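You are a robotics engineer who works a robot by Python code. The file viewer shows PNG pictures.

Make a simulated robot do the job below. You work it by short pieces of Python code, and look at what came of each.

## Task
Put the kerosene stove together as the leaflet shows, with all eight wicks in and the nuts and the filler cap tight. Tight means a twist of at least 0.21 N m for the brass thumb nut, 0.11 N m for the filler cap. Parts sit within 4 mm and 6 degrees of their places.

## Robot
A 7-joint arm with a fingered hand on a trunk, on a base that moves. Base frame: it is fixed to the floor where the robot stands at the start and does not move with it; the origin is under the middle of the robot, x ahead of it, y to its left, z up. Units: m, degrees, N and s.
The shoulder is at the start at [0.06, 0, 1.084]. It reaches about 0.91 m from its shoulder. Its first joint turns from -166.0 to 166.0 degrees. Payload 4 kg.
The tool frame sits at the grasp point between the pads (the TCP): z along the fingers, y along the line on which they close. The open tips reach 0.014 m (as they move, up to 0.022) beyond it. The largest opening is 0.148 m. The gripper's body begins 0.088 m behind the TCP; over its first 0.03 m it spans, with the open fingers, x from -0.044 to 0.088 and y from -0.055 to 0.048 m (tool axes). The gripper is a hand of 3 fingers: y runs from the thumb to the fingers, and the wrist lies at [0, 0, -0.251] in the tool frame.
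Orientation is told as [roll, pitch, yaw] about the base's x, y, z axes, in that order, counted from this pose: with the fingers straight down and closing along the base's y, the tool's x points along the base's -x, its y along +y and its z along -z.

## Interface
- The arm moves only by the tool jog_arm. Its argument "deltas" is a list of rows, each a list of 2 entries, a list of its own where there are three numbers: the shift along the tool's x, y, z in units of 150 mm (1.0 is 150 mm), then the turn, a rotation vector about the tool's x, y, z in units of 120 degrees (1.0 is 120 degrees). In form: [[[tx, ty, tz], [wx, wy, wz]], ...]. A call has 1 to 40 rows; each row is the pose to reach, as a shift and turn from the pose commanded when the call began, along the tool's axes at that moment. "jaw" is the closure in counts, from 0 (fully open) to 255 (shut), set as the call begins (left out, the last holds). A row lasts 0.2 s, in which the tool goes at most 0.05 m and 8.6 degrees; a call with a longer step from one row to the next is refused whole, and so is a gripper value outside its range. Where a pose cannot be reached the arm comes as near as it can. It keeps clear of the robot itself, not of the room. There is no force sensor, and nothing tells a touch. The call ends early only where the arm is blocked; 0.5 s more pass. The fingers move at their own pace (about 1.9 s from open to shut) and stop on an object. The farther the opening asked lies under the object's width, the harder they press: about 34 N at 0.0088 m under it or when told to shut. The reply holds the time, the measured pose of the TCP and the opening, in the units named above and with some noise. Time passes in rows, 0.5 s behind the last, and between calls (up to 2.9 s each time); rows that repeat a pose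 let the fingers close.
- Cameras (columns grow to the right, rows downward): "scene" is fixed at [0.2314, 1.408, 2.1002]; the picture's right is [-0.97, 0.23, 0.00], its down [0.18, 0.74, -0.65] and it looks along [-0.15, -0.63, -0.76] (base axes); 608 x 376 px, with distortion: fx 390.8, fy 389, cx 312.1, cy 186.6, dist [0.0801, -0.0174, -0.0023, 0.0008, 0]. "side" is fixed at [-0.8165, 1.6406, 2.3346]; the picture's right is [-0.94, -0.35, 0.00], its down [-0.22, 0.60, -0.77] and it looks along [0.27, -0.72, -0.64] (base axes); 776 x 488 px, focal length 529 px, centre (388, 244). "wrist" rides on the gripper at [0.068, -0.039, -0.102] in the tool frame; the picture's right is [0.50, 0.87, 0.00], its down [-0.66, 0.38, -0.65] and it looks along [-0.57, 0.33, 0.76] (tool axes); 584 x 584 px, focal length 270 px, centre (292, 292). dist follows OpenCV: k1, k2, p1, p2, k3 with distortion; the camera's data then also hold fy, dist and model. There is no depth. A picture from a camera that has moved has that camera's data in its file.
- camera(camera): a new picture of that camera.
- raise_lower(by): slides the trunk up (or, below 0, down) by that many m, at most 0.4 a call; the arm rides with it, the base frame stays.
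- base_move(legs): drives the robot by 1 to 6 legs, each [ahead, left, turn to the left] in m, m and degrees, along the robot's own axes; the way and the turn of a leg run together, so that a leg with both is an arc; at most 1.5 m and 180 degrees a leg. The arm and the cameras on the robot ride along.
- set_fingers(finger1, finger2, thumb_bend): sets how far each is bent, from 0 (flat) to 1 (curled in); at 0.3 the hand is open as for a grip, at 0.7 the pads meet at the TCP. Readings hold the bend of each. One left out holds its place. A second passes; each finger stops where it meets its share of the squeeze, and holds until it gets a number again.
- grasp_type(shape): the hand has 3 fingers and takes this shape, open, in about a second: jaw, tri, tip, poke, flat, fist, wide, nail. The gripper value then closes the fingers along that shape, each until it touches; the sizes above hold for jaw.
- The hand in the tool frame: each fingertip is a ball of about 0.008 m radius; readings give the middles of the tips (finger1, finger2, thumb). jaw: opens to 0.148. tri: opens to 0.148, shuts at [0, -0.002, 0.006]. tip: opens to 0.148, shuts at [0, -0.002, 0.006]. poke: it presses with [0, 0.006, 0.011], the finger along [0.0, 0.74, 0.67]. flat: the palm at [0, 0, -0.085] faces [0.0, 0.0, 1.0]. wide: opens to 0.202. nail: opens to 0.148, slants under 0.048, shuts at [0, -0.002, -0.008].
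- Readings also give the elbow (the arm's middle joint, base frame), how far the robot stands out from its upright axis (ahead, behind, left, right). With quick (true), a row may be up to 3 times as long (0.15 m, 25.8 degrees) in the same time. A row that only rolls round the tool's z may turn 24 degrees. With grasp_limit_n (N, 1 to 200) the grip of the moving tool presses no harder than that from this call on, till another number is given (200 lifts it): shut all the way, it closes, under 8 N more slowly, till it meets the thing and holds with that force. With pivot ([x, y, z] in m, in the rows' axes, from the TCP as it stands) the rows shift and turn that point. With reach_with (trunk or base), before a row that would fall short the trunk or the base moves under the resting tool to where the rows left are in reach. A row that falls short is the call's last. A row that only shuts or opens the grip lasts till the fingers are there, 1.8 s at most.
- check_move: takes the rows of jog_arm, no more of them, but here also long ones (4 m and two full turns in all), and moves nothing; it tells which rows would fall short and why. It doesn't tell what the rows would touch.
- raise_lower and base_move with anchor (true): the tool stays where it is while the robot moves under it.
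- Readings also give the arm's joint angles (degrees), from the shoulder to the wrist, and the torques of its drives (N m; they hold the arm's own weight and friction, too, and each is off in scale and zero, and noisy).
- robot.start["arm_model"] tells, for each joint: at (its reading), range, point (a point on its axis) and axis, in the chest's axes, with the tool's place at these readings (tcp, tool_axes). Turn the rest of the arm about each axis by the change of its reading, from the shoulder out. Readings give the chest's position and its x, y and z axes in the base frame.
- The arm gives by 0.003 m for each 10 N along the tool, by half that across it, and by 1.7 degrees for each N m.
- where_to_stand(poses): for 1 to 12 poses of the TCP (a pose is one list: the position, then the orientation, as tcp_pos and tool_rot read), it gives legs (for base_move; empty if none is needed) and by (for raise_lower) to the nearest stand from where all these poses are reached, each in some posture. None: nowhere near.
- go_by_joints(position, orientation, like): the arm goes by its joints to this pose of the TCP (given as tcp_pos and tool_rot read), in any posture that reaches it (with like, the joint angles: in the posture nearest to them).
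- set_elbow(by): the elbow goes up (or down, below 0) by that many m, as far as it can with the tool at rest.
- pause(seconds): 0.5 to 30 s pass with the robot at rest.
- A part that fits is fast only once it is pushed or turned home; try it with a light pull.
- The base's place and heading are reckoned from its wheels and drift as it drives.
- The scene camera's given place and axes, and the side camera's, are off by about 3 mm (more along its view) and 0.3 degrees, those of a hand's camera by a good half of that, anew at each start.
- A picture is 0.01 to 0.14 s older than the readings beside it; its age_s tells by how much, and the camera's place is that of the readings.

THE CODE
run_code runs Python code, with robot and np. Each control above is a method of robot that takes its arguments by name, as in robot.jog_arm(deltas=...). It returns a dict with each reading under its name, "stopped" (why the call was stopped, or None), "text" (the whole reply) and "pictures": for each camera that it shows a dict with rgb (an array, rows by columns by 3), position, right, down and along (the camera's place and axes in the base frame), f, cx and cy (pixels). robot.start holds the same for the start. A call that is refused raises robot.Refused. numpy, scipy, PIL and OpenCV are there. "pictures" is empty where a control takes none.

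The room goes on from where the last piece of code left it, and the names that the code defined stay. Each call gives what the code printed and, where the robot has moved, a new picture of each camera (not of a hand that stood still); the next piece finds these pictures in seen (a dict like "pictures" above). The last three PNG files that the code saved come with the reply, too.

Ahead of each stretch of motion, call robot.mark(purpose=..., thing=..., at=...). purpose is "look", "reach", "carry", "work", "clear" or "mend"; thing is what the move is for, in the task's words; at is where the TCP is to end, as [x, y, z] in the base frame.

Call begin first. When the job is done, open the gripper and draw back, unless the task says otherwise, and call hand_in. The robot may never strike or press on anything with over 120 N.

Request:
begin()

```text
The code runs in /workdir/runs/start0.
clock: 0.0
tcp_pos: [0.1507, -0.2825, 1.1436]
tool_rot: [0.0, 0.0, 0.0]
width: 0.1476
shape: jaw
bend: [0.3, 0.3, 0.3]
fingertips: [[0.0715, 0.0412, 0.0056], [-0.0707, 0.0412, 0.0061], [0.0003, -0.0818, 0.0064]]
joint angles: [-3.5, -25.2, -55.3, 112.1, -20.6, 83.4, -136.6]
joint torques: [-0.07, 1.92, 2.88, -6.09, -0.03, -0.05, -0.02]
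elbow: [-0.0667, -0.0368, 1.3955]
trunk travel left (down, up): [-0.519, 0.071]
robot x, y, heading: [-0.0019, -0.0047, -0.2]
stands out: [0.261, 0.285, 0.314, 0.373]
chest position: [0.0001, 0.0002, 1.0842]
chest axes: [[1.0, 0.0, 0.0001], [0.0, 1.0, 0.0], [-0.0001, 0.0, 1.0]]
at 0 s; pictures: scene, wrist, side
```

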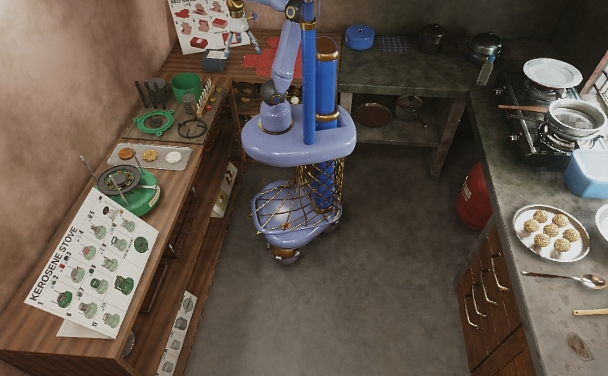

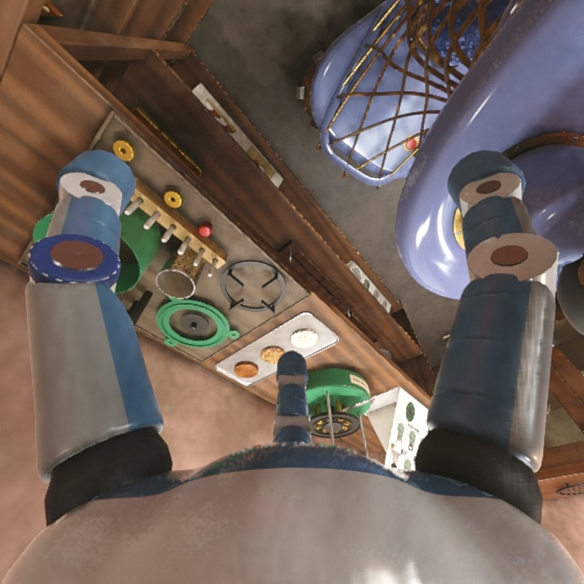

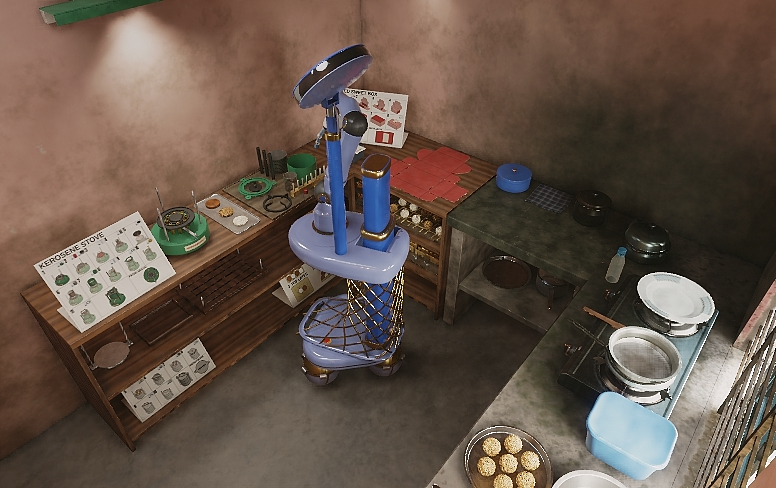

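```python
from PIL import Image
import cv2, json
print(robot.start.keys())
for k,v in robot.start['pictures'].items():
    print(k,{a:(b if a!='rgb' else b.shape) for a,b in v.items()})
print(robot.start['arm_model'])
def crop(p,box,s,name):
    im=Image.fromarray(p['rgb'] if isinstance(p,dict) else p).crop(box)
    im=im.resize((int(im.width*s),int(im.height*s)),Image.LANCZOS); im.save(name)
P=robot.start['pictures']
crop(P['scene'],(10,180,170,350),6,'a.png')
crop(P['scene'],(80,50,250,230),6,'b.png')
crop(P['side'],(20,130,350,340),4,'c.png')
```

```text
dict_keys(['stopped', 'text', 'clock', 'tcp_pos', 'tool_rot', 'width', 'shape', 'bend', 'fingertips', 'joint angles', 'joint torques', 'elbow', 'trunk travel left (down, up)', 'robot x, y, heading', 'stands out', 'chest position', 'chest axes', 'pictures', 'arm_model'])
scene {'position': array([0.2314, 1.408 , 2.1002]), 'right': array([-0.9727,  0.2319,  0.    ]), 'down': array([ 0.1757,  0.7373, -0.6524]), 'along': array([-0.1513, -0.6346, -0.7579]), 'f': 390.8, 'cx': 312.1, 'cy': 186.6, 'fy': 389.0, 'dist': array([ 0.0801, -0.0174, -0.0023,  0.0008,  0.    ]), 'model': 'radial', 'age_s': 0.076, 'rgb': (376, 608, 3)}
wrist {'position': array([ 0.0834, -0.3221,  1.246 ]), 'right': array([-4.983e-01,  8.670e-01,  7.000e-04]), 'down': array([0.6567, 0.3769, 0.6532]), 'along': array([ 0.566 ,  0.3259, -0.7572]), 'f': 270.0, 'cx': 292.0, 'cy': 292.0, 'age_s': 0.04, 'rgb': (584, 584, 3)}
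side {'position': array([-0.8165,  1.6406,  2.3346]), 'right': array([-0.9371, -0.349 ,  0.    ]), 'down': array([-0.2238,  0.601 , -0.7673]), 'along': array([ 0.2678, -0.7191, -0.6413]), 'f': 529.3, 'cx': 388.0, 'cy': 244.0, 'age_s': 0.091, 'rgb': (488, 776, 3)}
{'at': [-3.45, -25.22, -55.27, 112.12, -20.64, 83.35, -136.58], 'range': [[-164.0, 164.0], [-84.0, 118.0], [-147.0, 147.0], [2.0, 147.0], [-164.0, 164.0], [-115.0, 115.0], [-172.0, 172.0]], 'point': [[0.0601, 0.0, -0.1617], [0.0601, 0.0, 0.0002], [0.0171, -0.0026, 0.0915], [-0.0625, -0.0375, 0.3136], [0.0015, -0.1239, 0.3355], [0.1516, -0.2825, 0.3101], [0.1516, -0.2825, 0.2401]], 'axis': [[-0.0001, 0.0, -1.0], [-0.0602, 0.9982, 0.0], [-0.4253, -0.0257, 0.9047], [0.7079, 0.6134, 0.3502], [0.6826, -0.7216, -0.1158], [0.7265, 0.6872, 0.0], [-0.0001, 0.0001, -1.0]], 'slides': [False, False, False, False, False, False, False], 'tcp': [0.1516, -0.2825, 0.0594], 'tool_axes': [[-1.0, 0.0002, 0.0001], [0.0002, 1.0, 0.0001], [-0.0001, 0.0001, -1.0]]}
at 0 s; pictures: a.png, b.png, c.png
```

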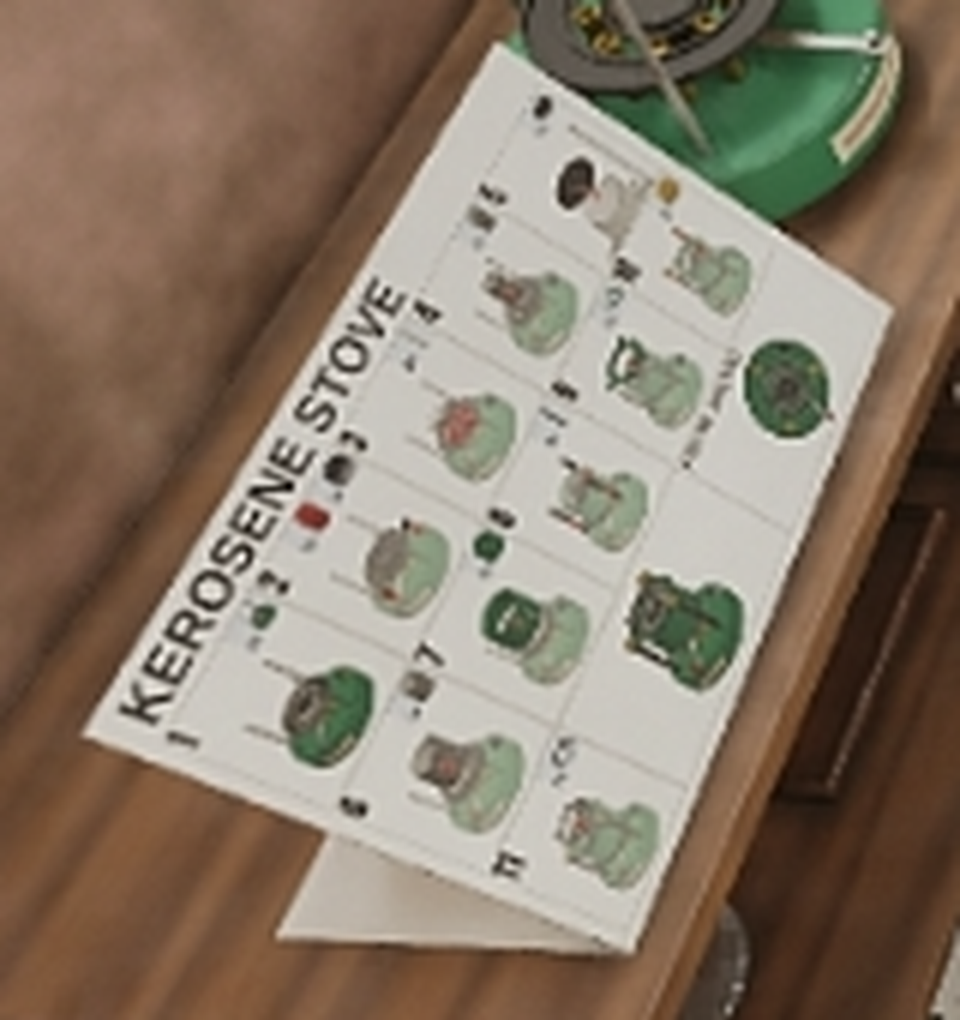

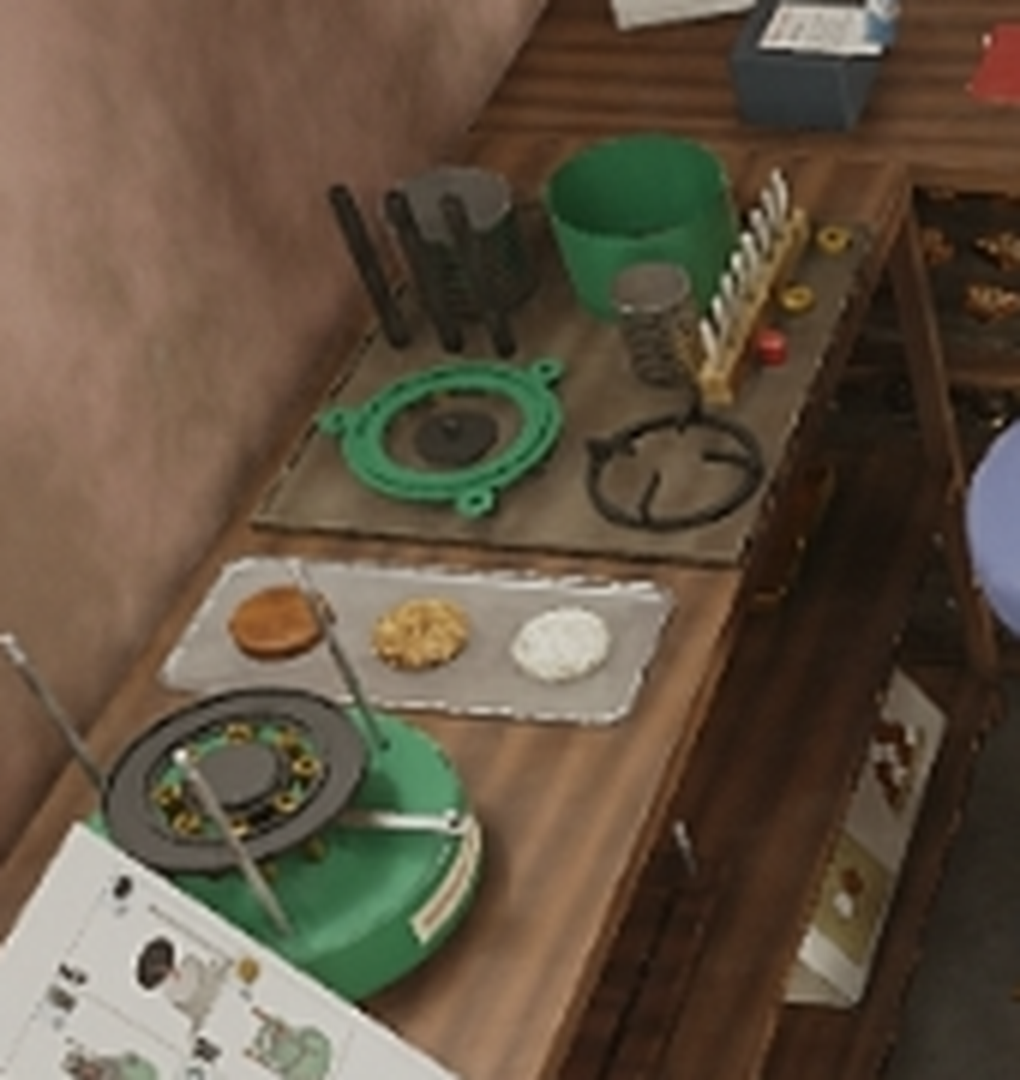

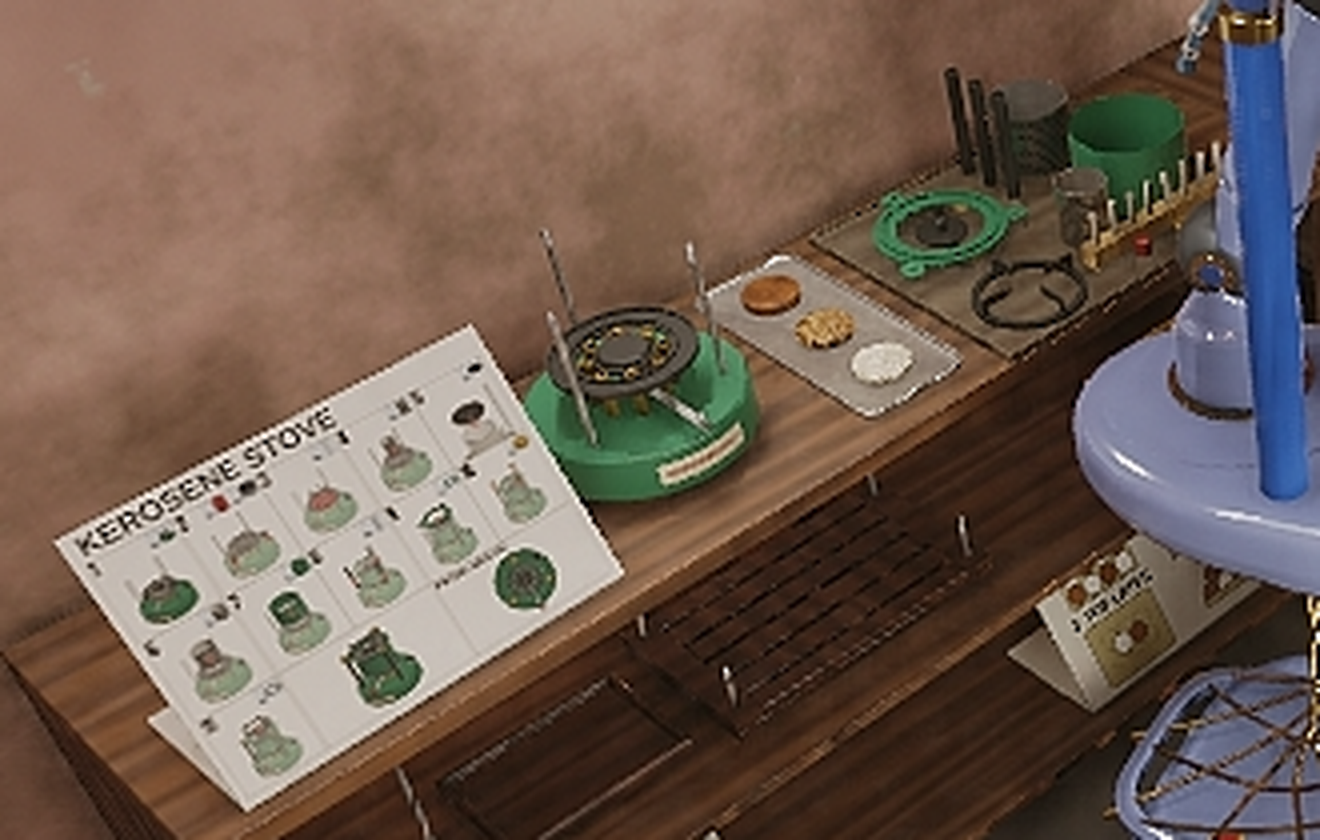

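```python
from scipy.spatial.transform import Rotation as Rot
np.set_printoptions(precision=4,suppress=True,linewidth=150)
def Kof(p): return np.array([[p['f'],0,p['cx']],[0,p.get('fy',p['f']),p['cy']],[0,0,1.]])
def Rc(p):
    M=np.array([p['right'],p['down'],p['along']],float); U,_,V=np.linalg.svd(M); return U@V
def ray(p,uv):
    d=p.get('dist',None)
    n=cv2.undistortPoints(np.array([[uv]],float),Kof(p),None if d is None else np.array(d,float))[0,0]
    v=Rc(p).T@np.array([n[0],n[1],1.]); return np.array(p['position'],float),v/np.linalg.norm(v)
def proj(p,X):
    X=np.atleast_2d(np.array(X,float)); c=(X-p['position'])@Rc(p).T
    d=p.get('dist',None)
    uv,_=cv2.projectPoints(c,np.zeros(3),np.zeros(3),Kof(p),None if d is None else np.array(d,float))
    return uv[:,0,:]
def onz(p,uv,z):
    o,v=ray(p,uv); return o+v*(z-o[2])/v[2]
def tri(*obs):
    A=np.zeros((3,3));b=np.zeros(3);rs=[]
    for p,uv in obs:
        o,v=ray(p,uv);M=np.eye(3)-np.outer(v,v);A+=M;b+=M@o;rs.append((M,o))
    X=np.linalg.solve(A,b); return X,[round(float(np.linalg.norm(M@(X-o))),4) for M,o in rs]
sc,sd,wr=P['scene'],P['side'],P['wrist']
B=lambda x,y:(80+x/6,50+y/6)
A_=lambda x,y:(10+x/6,180+y/6)
C=lambda x,y:(20+x/4,130+y/4)
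for n,a,c in [('rodA',B(8,638),C(545,233)),('rodB',B(182,757),C(552,315)),('rodC',B(298,567),C(690,245)),('lever',B(455,822),C(703,422)),
  ('burner',B(238,775),C(622,348)),('matcorner1',B(252,524),C(810,240)),('matcorner2',B(742,560),C(1012,358)),('redknob',B(771,342),C(1143,243)),
  ('leafTL',A_(82,737),C(54,541)),('leafTR',A_(498,42),C(470,324)),('leafBR',A_(893,308),C(624,572)),('leafBL',A_(634,953),C(247,809)),
  ('sp1',B(338,190),C(952,72)),('sp2',B(396,196),C(976,83)),('sp3',B(452,200),C(998,94)),('inner',B(652,285),C(1080,180)),('outer',B(455,197),C(1030,98)),('green',B(640,185),C(1127,122)),('trivet',B(675,470),C(1030,295)),('ring',B(452,430),C(940,226))]:
    print(n,*tri((sc,a),(sd,c)))
crop(wr,(20,100,440,480),2.6,'a.png')
```

```text
rodA [0.8343 0.1572 1.0189] [0.0037, 0.0037]
rodB [0.7235 0.2838 1.0181] [0.0012, 0.0012]
rodC [0.6649 0.1261 1.0206] [0.0014, 0.0014]
lever [0.6096 0.2356 0.87  ] [0.0024, 0.0024]
burner [0.7367 0.1951 0.9085] [0.0012, 0.0012]
matcorner1 [ 0.7999 -0.2203  0.7781] [0.0033, 0.0033]
matcorner2 [ 0.4176 -0.0807  0.7857] [0.0037, 0.0037]
redknob [ 0.3737 -0.3419  0.7984] [0.0045, 0.0045]
leafTL [0.8956 0.7495 1.0367] [0.0004, 0.0004]
leafTR [0.7648 0.35   1.042 ] [0.0018, 0.0018]
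leafBR [0.6221 0.393  0.7776] [0.0021, 0.0021]
leafBL [0.7468 0.7966 0.7784] [0.0005, 0.0005]
sp1 [ 0.69   -0.4377  0.934 ] [0.0043, 0.0043]
sp2 [ 0.6447 -0.4222  0.9336] [0.0032, 0.0032]
sp3 [ 0.5993 -0.4017  0.9374] [0.003, 0.003]
inner [ 0.4576 -0.3452  0.8714] [0.0029, 0.0029]
outer [ 0.6155 -0.4975  0.8771] [0.0042, 0.0042]
green [ 0.4602 -0.481   0.88  ] [0.0029, 0.0029]
trivet [ 0.4653 -0.2076  0.7828] [0.0041, 0.0041]
ring [ 0.6408 -0.2853  0.796 ] [0.003, 0.003]
at 0 s; pictures: a.png
```

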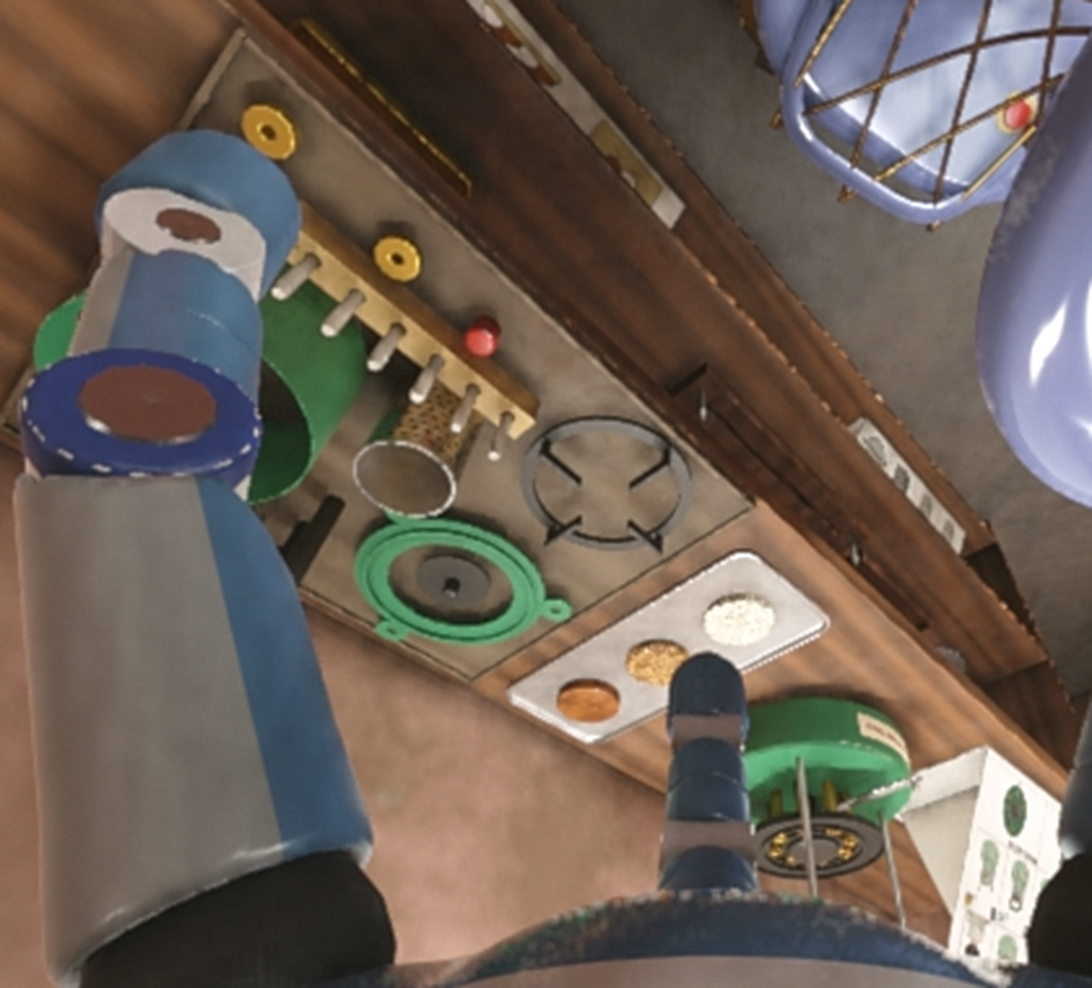

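```python
import datetime
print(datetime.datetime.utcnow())
def cam(name,n=1):
    ims=[]
    for i in range(n):
        r=robot.camera(camera=name); p=r['pictures'][name]; ims.append(p['rgb'].astype(np.float32))
    p=dict(p); p['rgb']=np.clip(np.mean(ims,0)+.5,0,255).astype(np.uint8); return p,r
sc,r=cam('scene',4); sd,r=cam('side',4); print(r['text'])
def rect(p,O,U,V,w,h):
    # O top-left, U,V per-pixel vectors
    j,i=np.meshgrid(np.arange(w),np.arange(h)); X=np.array(O)+j[...,None]*np.array(U)+i[...,None]*np.array(V)
    uv=proj(p,X.reshape(-1,3)).reshape(h,w,2).astype(np.float32)
    return cv2.remap(p['rgb'],uv[...,0],uv[...,1],cv2.INTER_CUBIC)
TL=np.array([0.8956,0.7495,1.0367]);TR=np.array([0.7648,0.35,1.042]);BL=np.array([0.7468,0.7966,0.7784])
Image.fromarray(rect(sc,TL,(TR-TL)/1260,(BL-TL)/900,1260,900)).save('a.png')
a=rect(sc,[1.1,1.0,0.777],[0,-.002,0],[-.002,0,0],1000,600);b=rect(sd,[1.1,1.0,0.777],[0,-.002,0],[-.002,0,0],1000,600)
Image.fromarray(np.vstack([a,b])).save('b.png')
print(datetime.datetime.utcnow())
```

```text
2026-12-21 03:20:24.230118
taken
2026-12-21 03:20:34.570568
at 0 s; pictures: a.png, b.png
```

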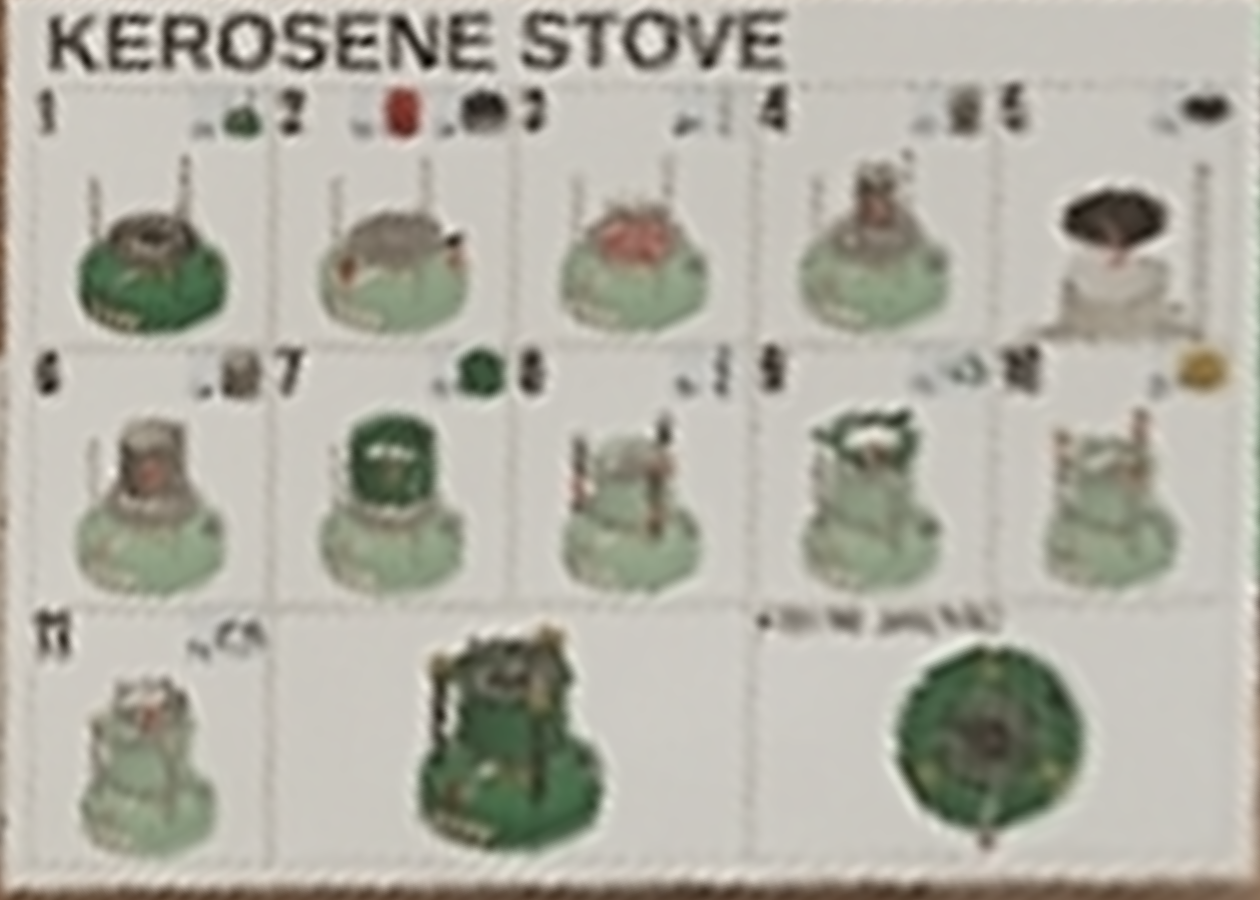

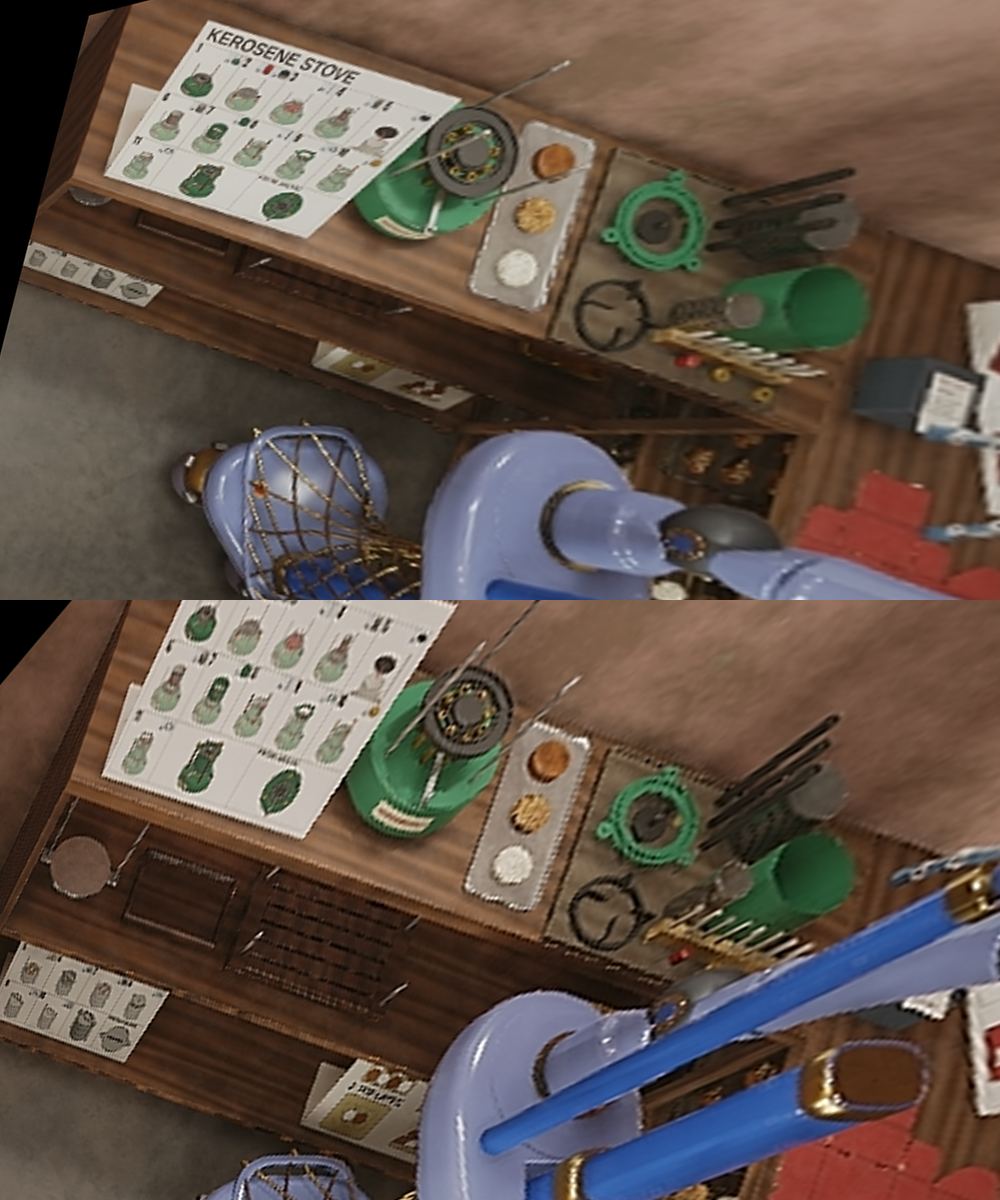

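```python
AM=robot.start['arm_model']
q0=np.array(AM['at']);AX=np.array(AM['axis']);AX/=np.linalg.norm(AX,axis=1)[:,None];PT=np.array(AM['point']);RNG=np.array(AM['range'])
R0m=np.array(AM['tool_axes']).T; T0m=np.array(AM['tcp'])
def fk(q):
    R=np.eye(3);t=np.zeros(3);pts=[];axs=[]
    for i in range(7):
        pts.append(R@PT[i]+t);axs.append(R@AX[i])
        Ri=Rot.from_rotvec(AX[i]*np.radians(q[i]-q0[i])).as_matrix()
        t=R@(PT[i]-Ri@PT[i])+t; R=R@Ri
    return R@T0m+t,R@R0m,np.array(pts),np.array(axs)
RD=np.diag([-1.,1,-1])
def rpy2R(r): return Rot.from_euler('xyz',r,degrees=True).as_matrix()@RD
def R2rpy(R): return Rot.from_matrix(R@RD.T).as_euler('xyz',degrees=True)
th=np.radians(-18.8); Dv=np.array([np.cos(th),np.sin(th),0]); Sv=np.array([-np.sin(th),np.cos(th),0])
def W(d,s,z): return d*Dv+s*Sv+np.array([0,0,z])
def DS(X): X=np.array(X); return np.array([X@Dv,X@Sv,X[...,2]]).T
for j4 in [2,10,20,30,40,60]:
    q=q0.copy();q[3]=j4;t,R,pts,_=fk(q);print(j4,np.linalg.norm(pts[5]-pts[1]))
print(fk(np.zeros(7)))
for n,X in dict(stove=[.7367,.1951,.9],A=[.8343,.1572,1],Br=[.7235,.2838,1],Cr=[.6649,.1261,1],sp1=[.69,-.4377,.93],outer=[.6155,-.4975,.88],green=[.46,-.481,.88]).items(): print(n,DS(X))
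for uv in [(123,151),(173,199),(205,229),(210,276),(128,212)]: print(uv,DS(onz(wr,uv,0.79)),DS(onz(wr,uv,0.85)))
print(robot.where_to_stand(poses=[[.8343,.1572,1.17,0,0,0],[.6155,-.4975,.88,0,0,0],[.69,-.4377,.93,0,0,0],[.7235,.2838,1.17,0,0,0]]))
```

```text
2 0.6611398551689037
10 0.6638204251684314
20 0.662625008774594
30 0.6563886366416055
40 0.6451588297766004
60 0.6080986332035042
(array([0.0601, 0.    , 0.9109]), array([[ 0.0001, -1.    ,  0.0001],
       [ 1.    ,  0.0001, -0.    ],
       [ 0.    ,  0.0001,  1.    ]]), array([[ 0.0601,  0.    , -0.1617],
       [ 0.0601,  0.    ,  0.0002],
       [ 0.06  , -0.    ,  0.1012],
       [ 0.0966,  0.    ,  0.3368],
       [ 0.0601, -0.    ,  0.4403],
       [ 0.0601,  0.    ,  0.6602],
       [ 0.0601,  0.    ,  0.7302]]), array([[-0.0001,  0.    , -1.    ],
       [-0.    ,  1.    , -0.    ],
       [ 0.    , -0.    ,  1.    ],
       [ 0.    ,  1.    ,  0.    ],
       [-0.    , -0.    ,  1.    ],
       [ 0.0001,  1.    ,  0.    ],
       [ 0.0001, -0.    ,  1.    ]]))
stove [0.6345 0.4221 0.9   ]
A [0.7391 0.4177 1.    ]
Br [0.5934 0.5018 1.    ]
Cr [0.5888 0.3336 1.    ]
sp1 [ 0.7942 -0.192   0.93  ]
outer [ 0.743  -0.2726  0.88  ]
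green [ 0.5905 -0.3071  0.88  ]
(123, 151) [ 0.4483 -0.369   0.79  ] [ 0.4133 -0.357   0.85  ]
(173, 199) [ 0.4564 -0.2761  0.79  ] [ 0.4204 -0.2763  0.85  ]
(205, 229) [ 0.4615 -0.2051  0.79  ] [ 0.4248 -0.2147  0.85  ]
(210, 276) [ 0.5432 -0.131   0.79  ] [ 0.4958 -0.1503  0.85  ]
(128, 212) [ 0.537  -0.3157  0.79  ] [ 0.4904 -0.3107  0.85  ]
{'stopped': None, 'text': 'legs: None\nby: None', 'legs': None, 'by': None, 'pictures': {}}
at 0 s; pictures: scene, wrist, side
```

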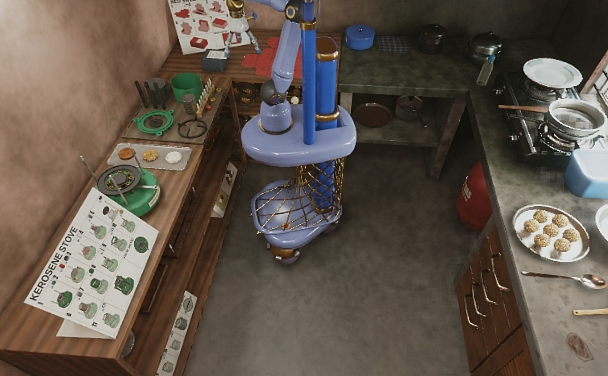

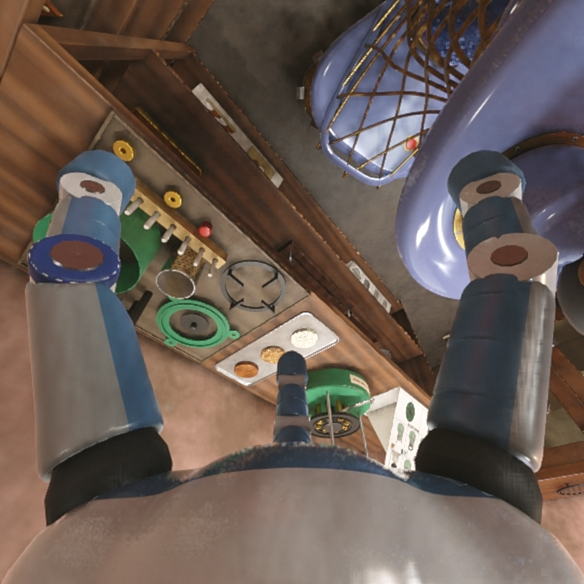

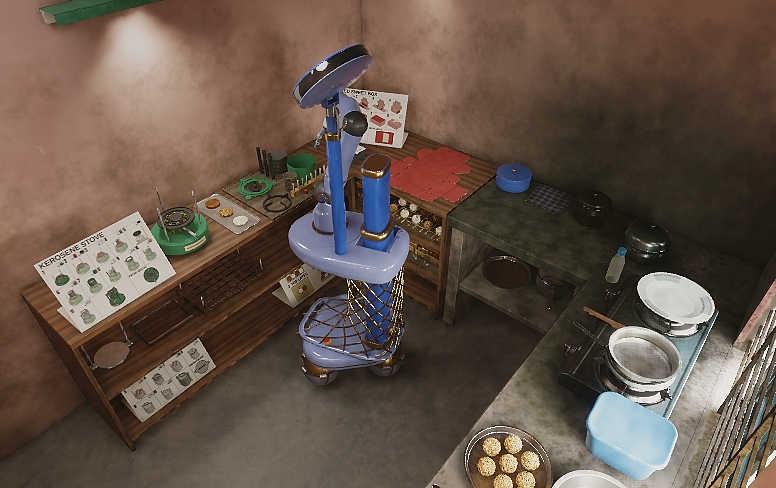

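```python
print(DS(onz(wr,(311,292),0.777)),DS(onz(wr,(115,110),0.777)),DS(onz(wr,(400,378),0.777)))
tgt=W(0.135,0.10,0)[:2]-np.array([0,0]); a=np.radians(-18.8)
V=np.array([[np.sin(a)/a,-(1-np.cos(a))/a],[(1-np.cos(a))/a,np.sin(a)/a]])
leg=np.linalg.solve(V,tgt); print(tgt,leg)
robot.mark(purpose="reach",thing="stove and its parts",at=list(W(0.135+0.15,0.10-0.2825,1.1436)))
r=robot.base_move(legs=[[float(leg[0]),float(leg[1]),-18.8]]); print(r['text'])
```

```text
[0.4169 0.0549 0.777 ] [ 0.4122 -0.4053  0.777 ] [0.4303 0.5218 0.777 ]
[0.16   0.0512] [0.1502 0.077 ]
clock: 1.9
tcp_pos: [0.2084, -0.2654, 1.1429]
tool_rot: [0.0, -0.1, -19.1]
width: 0.1476
shape: jaw
bend: [0.3, 0.3, 0.3]
fingertips: [[0.0715, 0.0412, 0.0056], [-0.0707, 0.0412, 0.0061], [0.0003, -0.0818, 0.0064]]
joint angles: [-3.4, -25.2, -55.3, 112.1, -20.6, 83.4, -136.6]
joint torques: [0.02, 1.97, 3.03, -5.97, -0.01, -0.08, -0.03]
elbow: [0.0851, 0.0345, 1.3989]
trunk travel left (down, up): [-0.519, 0.071]
robot x, y, heading: [0.1575, 0.05, -19.1]
stands out: [0.261, 0.331, 0.314, 0.373]
chest position: [0.1579, 0.0513, 1.0836]
chest axes: [[0.9449, -0.3273, 0.0002], [0.3273, 0.9449, 0.0001], [-0.0002, 0.0, 1.0]]
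at 2 s; pictures: scene, wrist, side
```

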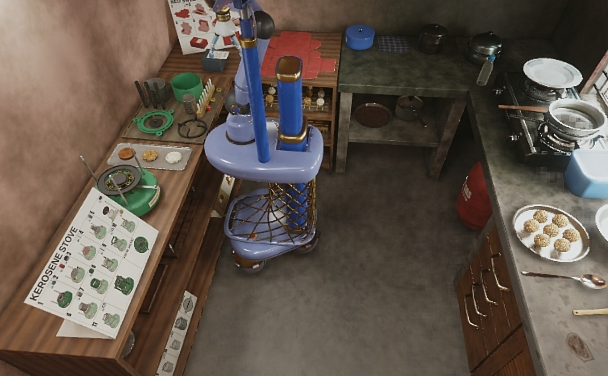

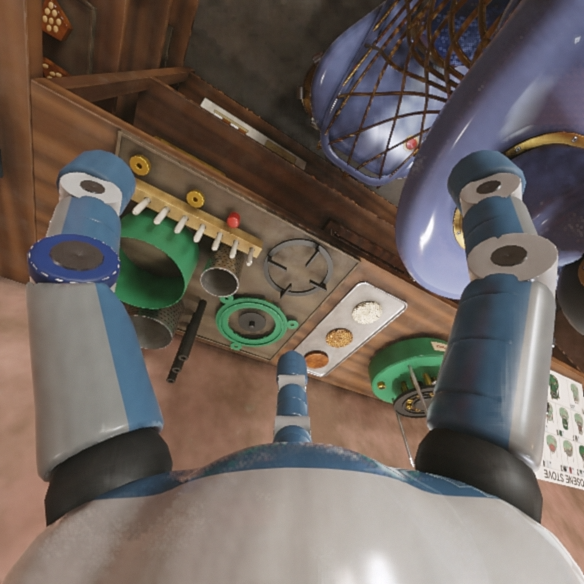

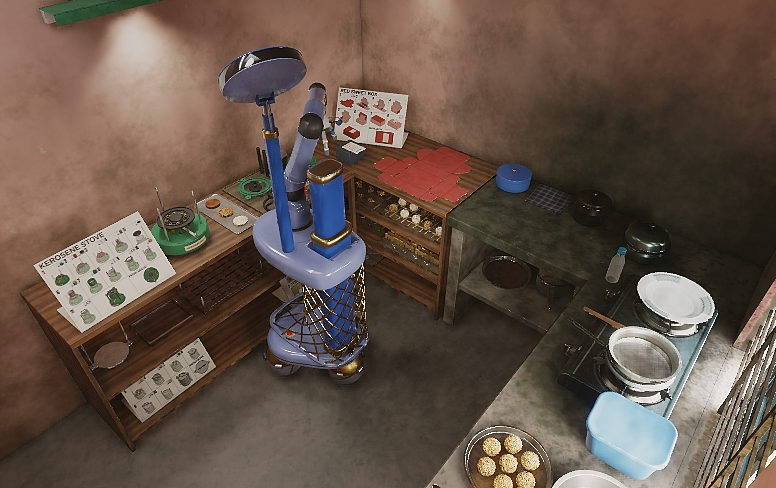

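```python
from scipy.spatial.transform import Slerp
from scipy.interpolate import CubicSpline, PchipInterpolator
LAST=r; LOG=[]
CMD=[np.array(r['tcp_pos']),rpy2R(r['tool_rot'])]
PICS={'start':wr,'stand':seen['wrist']}
def sync(r=None):
    r=r or LAST; CMD[0]=np.array(r['tcp_pos']); CMD[1]=rpy2R(r['tool_rot'])
def Rz(yaw): return rpy2R([0,0,yaw])
def rows_of(poses):
    p0,R0=CMD; rows=[];prev=np.zeros(3)
    for p,R in poses:
        w=Rot.from_matrix(R0.T@R).as_rotvec(); n=np.linalg.norm(w)
        if n>1e-6:
            c=[w+k*2*np.pi*w/n for k in(-1,0,1)]; w=min(c,key=lambda x:np.linalg.norm(x-prev))
        prev=w
        rows.append([[float(x) for x in R0.T@(p-p0)/0.15],[float(x) for x in np.degrees(w)/120]])
    return rows
def path(wps,v=0.042,w=7.5,blend=0.05,vend=None,start=None):
    """wps: list of (pos,R). corner-blended path, eased at both ends"""
    st=start or CMD
    Ps=[np.array(st[0])]+[np.array(p,float) for p,_ in wps]; Rs=[st[1]]+[R for _,R in wps]
    L=[max(np.linalg.norm(Ps[i+1]-Ps[i]),1e-5,np.degrees(Rot.from_matrix(Rs[i].T@Rs[i+1]).magnitude())/w*v*0.3) for i in range(len(wps))]
    U=np.r_[0,np.cumsum(L)]; u=np.linspace(0,U[-1],2000)
    Ps=np.array(Ps); pos=np.stack([np.interp(u,U,Ps[:,k]) for k in range(3)],1)
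    ur=u.copy(); sl=Slerp(U,Rot.from_matrix(np.array(Rs))); rot=sl(np.clip(u,0,U[-1])); 
    for i in range(1,len(wps)):
        b=min(blend,L[i-1]*0.45,L[i]*0.45); m=np.abs(u-U[i])<b
        if m.sum()<2: continue
        t=((u[m]-(U[i]-b))/(2*b))[:,None]
        a=Ps[i]+(Ps[i-1]-Ps[i])*b/L[i-1]; c=Ps[i]+(Ps[i+1]-Ps[i])*b/L[i]
        pos[m]=(1-t)**2*a+2*t*(1-t)*Ps[i]+t**2*c
    dp=np.linalg.norm(np.diff(pos,axis=0),axis=1); dr=np.degrees((rot[:-1].inv()*rot[1:]).magnitude())
    cost=np.r_[0,np.cumsum(np.maximum(dp/v,dr/w)+1e-9)]; T=cost[-1]
    if T<=1.0: steps=np.array([1.0]) if T<0.4 else np.array([.5,.5])
    else:
        n=int(np.ceil(T+1.1)); 
        while True:
            steps=np.ones(n); steps[0]=.55; steps[-1]=.35
            if n>3: steps[-2]=.75
            if T/steps.sum()<=1.0: break
            n+=1
    cs=np.cumsum(steps)/steps.sum()*T
    idx=np.clip(np.searchsorted(cost,cs),0,len(u)-1); idx[-1]=len(u)-1
    Rm=rot.as_matrix()
    return [(pos[i],Rm[i]) for i in idx]
def brief(r):
    print('t',r['clock'],'stopped',r['stopped'],'tcp',r['tcp_pos'],'ds',DS(r['tcp_pos']),'rot',r['tool_rot'],'w',r['width'],'bend',r['bend'])
    print('   q',r['joint angles'],'tau',r['joint torques'],'err_mm',np.round((np.array(r['tcp_pos'])-CMD[0])*1000,1),'trunk',r['trunk travel left (down, up)'])
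def run(poses,quiet=False,**kw):
    global LAST
    for k in range(0,len(poses),40):
        ch=poses[k:k+40]
        r=robot.jog_arm(deltas=rows_of(ch),**kw); LAST=r
        CMD[0]=np.array(ch[-1][0]);CMD[1]=ch[-1][1]; LOG.append(r['text'])
        if r['stopped']: 
            print('STOPPED',r['text']); break
    if not quiet: brief(r)
    return r
def go(wps,v=0.042,w=7.5,blend=0.05,**kw): return run(path(wps,v,w,blend),**kw)
def chk(poses):
    if len(poses)>40: poses=[poses[i] for i in np.linspace(0,len(poses)-1,40).astype(int)]
    print(robot.check_move(deltas=rows_of(poses))['text'])
CP=np.array([0.068,-0.039,-0.102])
p=seen['wrist']; CR=Rc(p)@CMD[1]   # rows: cam axes in tool frame
CP=CMD[1].T@(p['position']-CMD[0]); print(CR,CP)
def vcam(pos,R):
    M=CR@R.T; return dict(position=np.array(pos)+R@CP,right=M[0],down=M[1],along=M[2],f=270.,cx=292.,cy=292.)
BR_=np.array([0.6221,0.393,0.7776]); LC=(TL+BR_)/2; print(DS(LC))
def tiltR(yaw,tilt,az): # lean the fingers by tilt toward azimuth az
    a=np.radians(az); return Rot.from_rotvec(np.radians(tilt)*np.array([np.sin(a),-np.cos(a),0])).as_matrix()@Rz(yaw)
for tilt,cp in [(40,W(0.27,0.72,1.08)),(35,W(0.28,0.72,1.10))]:
    R=tiltR(-18.8-30+8,tilt,-18.8+8); pos=cp-R@CP; c=vcam(pos,R)
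    wrist=pos-R[:,2]*0.251
    print(DS(pos),DS(wrist),np.linalg.norm(wrist-W(.193,.1,1.084)),proj(c,[TL,TR,BR_,BL]).round())
```

```text
[[ 0.4988  0.8667 -0.0003]
 [-0.6575  0.3782 -0.6516]
 [-0.5646  0.3252  0.7586]] [ 0.0677 -0.0399 -0.1031]
[0.5343 0.7853 0.9071]
[0.3952 0.7383 1.0515] [0.2354 0.7159 1.2438] 0.6376572172082565 [[457. 305.]
 [133. 304.]
 [ 77. -45.]
 [546.  22.]]
[0.4022 0.7379 1.0606] [0.2596 0.7179 1.2662] 0.6476053124726887 [[462. 313.]
 [131. 310.]
 [ 95. -21.]
 [532.  41.]]
at 2 s; pictures: none, as the robot has not moved
```

```python
YO=-48.8  # camera looks straight at the wall
robot.mark(purpose="look",thing="parts on the mat",at=list(W(0.50,-0.20,1.09)))
r=go([(W(0.50,-0.20,1.09),Rz(YO))])
PICS['mat1'],_=cam('wrist',3)
crop(PICS['mat1'],(100,0,484,384),3,'a.png')
```

```text
t 3.8 stopped None tcp [0.4094, -0.3522, 1.0901] ds [ 0.5011 -0.2015  1.0901] rot [-0.1, -0.1, -48.8] w 0.1476 bend [0.3, 0.3, 0.3]
   q [-3.7, 21.7, -60.9, 94.8, 19.5, 75.1, -120.8] tau [0.26, -9.63, -2.36, -5.92, -0.07, -0.03, -0.02] err_mm [ 0.5 -1.7  0.1] trunk [-0.519, 0.071]
at 4 s; pictures: scene, wrist, side, a.png
```

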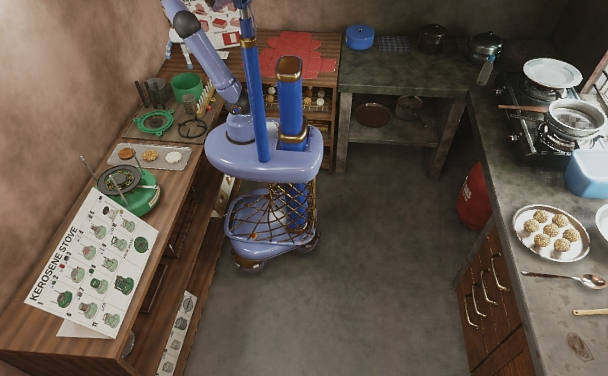

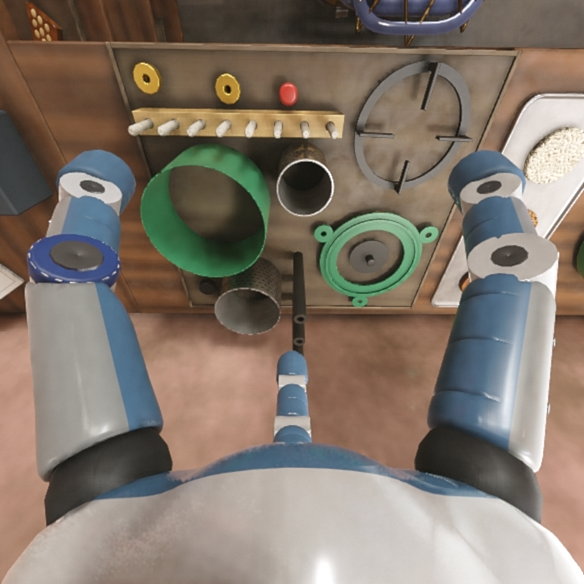

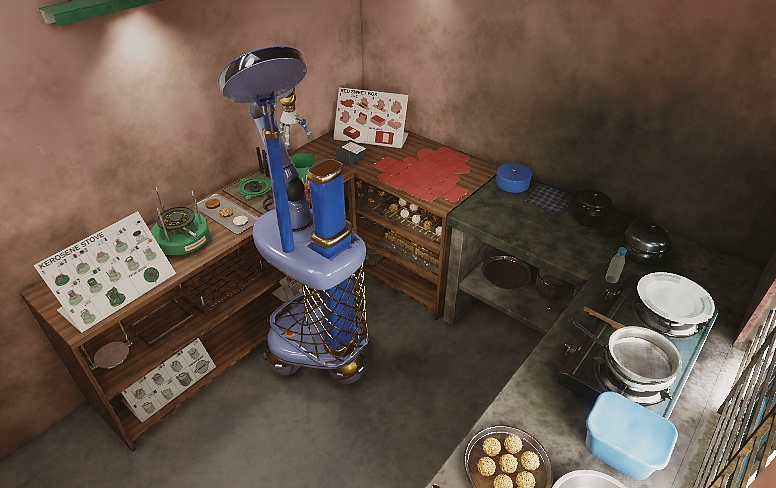

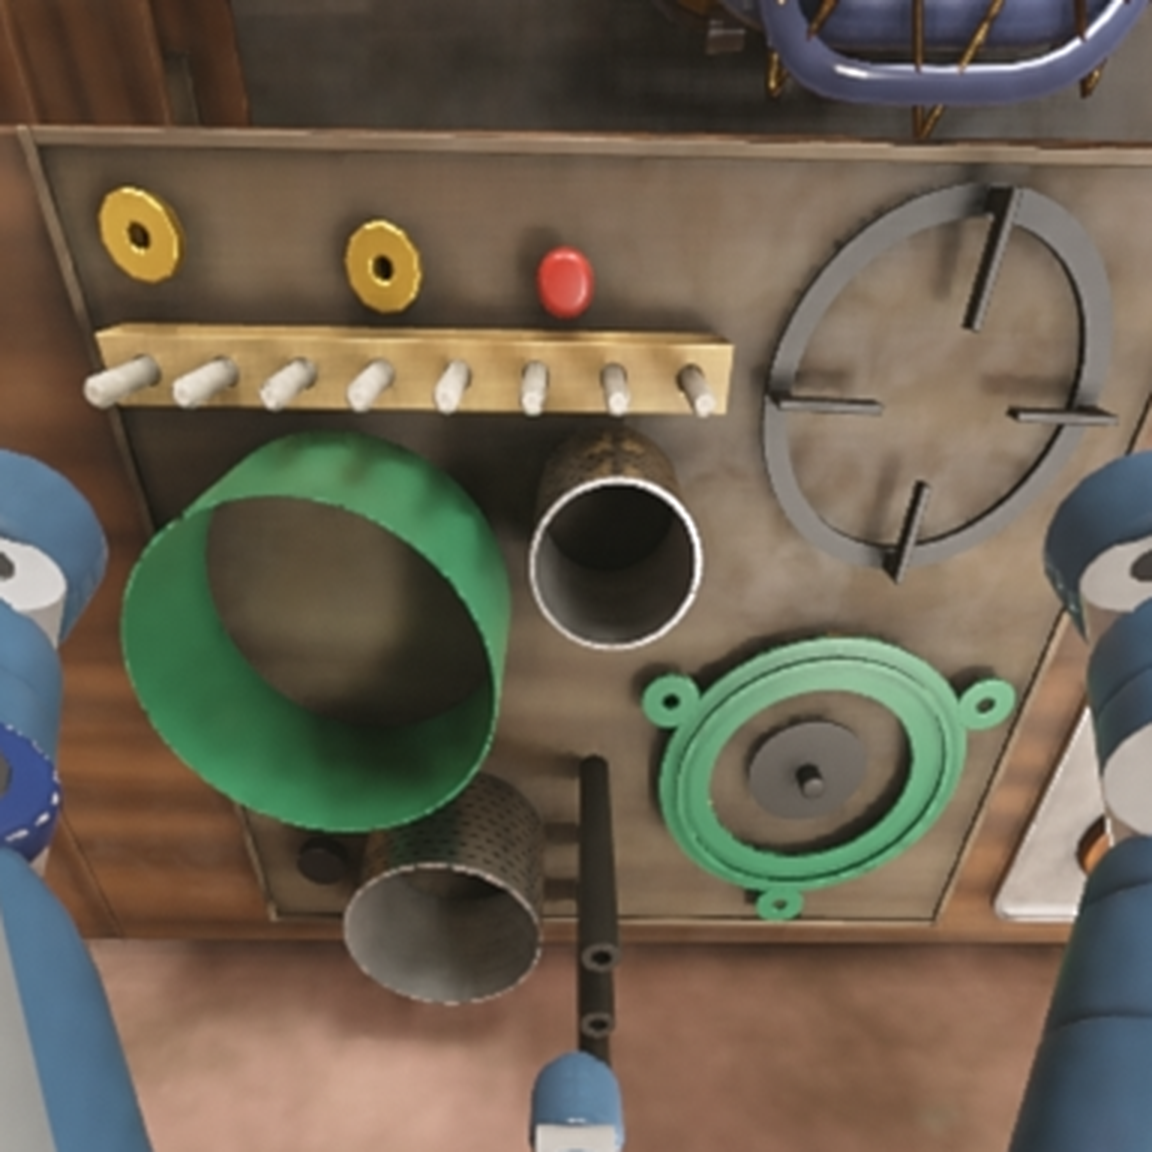

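```python
robot.mark(purpose="look",thing="stove",at=list(W(0.52,0.33,1.09)))
r=go([(W(0.55,0.06,1.10),Rz(YO)),(W(0.52,0.33,1.09),Rz(YO+10))],blend=0.1)
PICS['stove1'],_=cam('wrist',3)
crop(PICS['stove1'],(130,30,470,370),3.4,'a.png')
```

```text
t 7.3 stopped None tcp [0.5983, 0.1469, 1.09] ds [0.519  0.3319 1.09  ] rot [0.0, 0.2, -38.9] w 0.1476 bend [0.3, 0.3, 0.3]
   q [-67.8, 9.7, -36.4, 100.9, 6.2, 71.4, -40.4] tau [0.35, -9.43, -0.66, -5.92, 0.09, -0.1, -0.06] err_mm [-0.3  2.1  0. ] trunk [-0.519, 0.071]
at 7 s; pictures: scene, wrist, side, a.png
```

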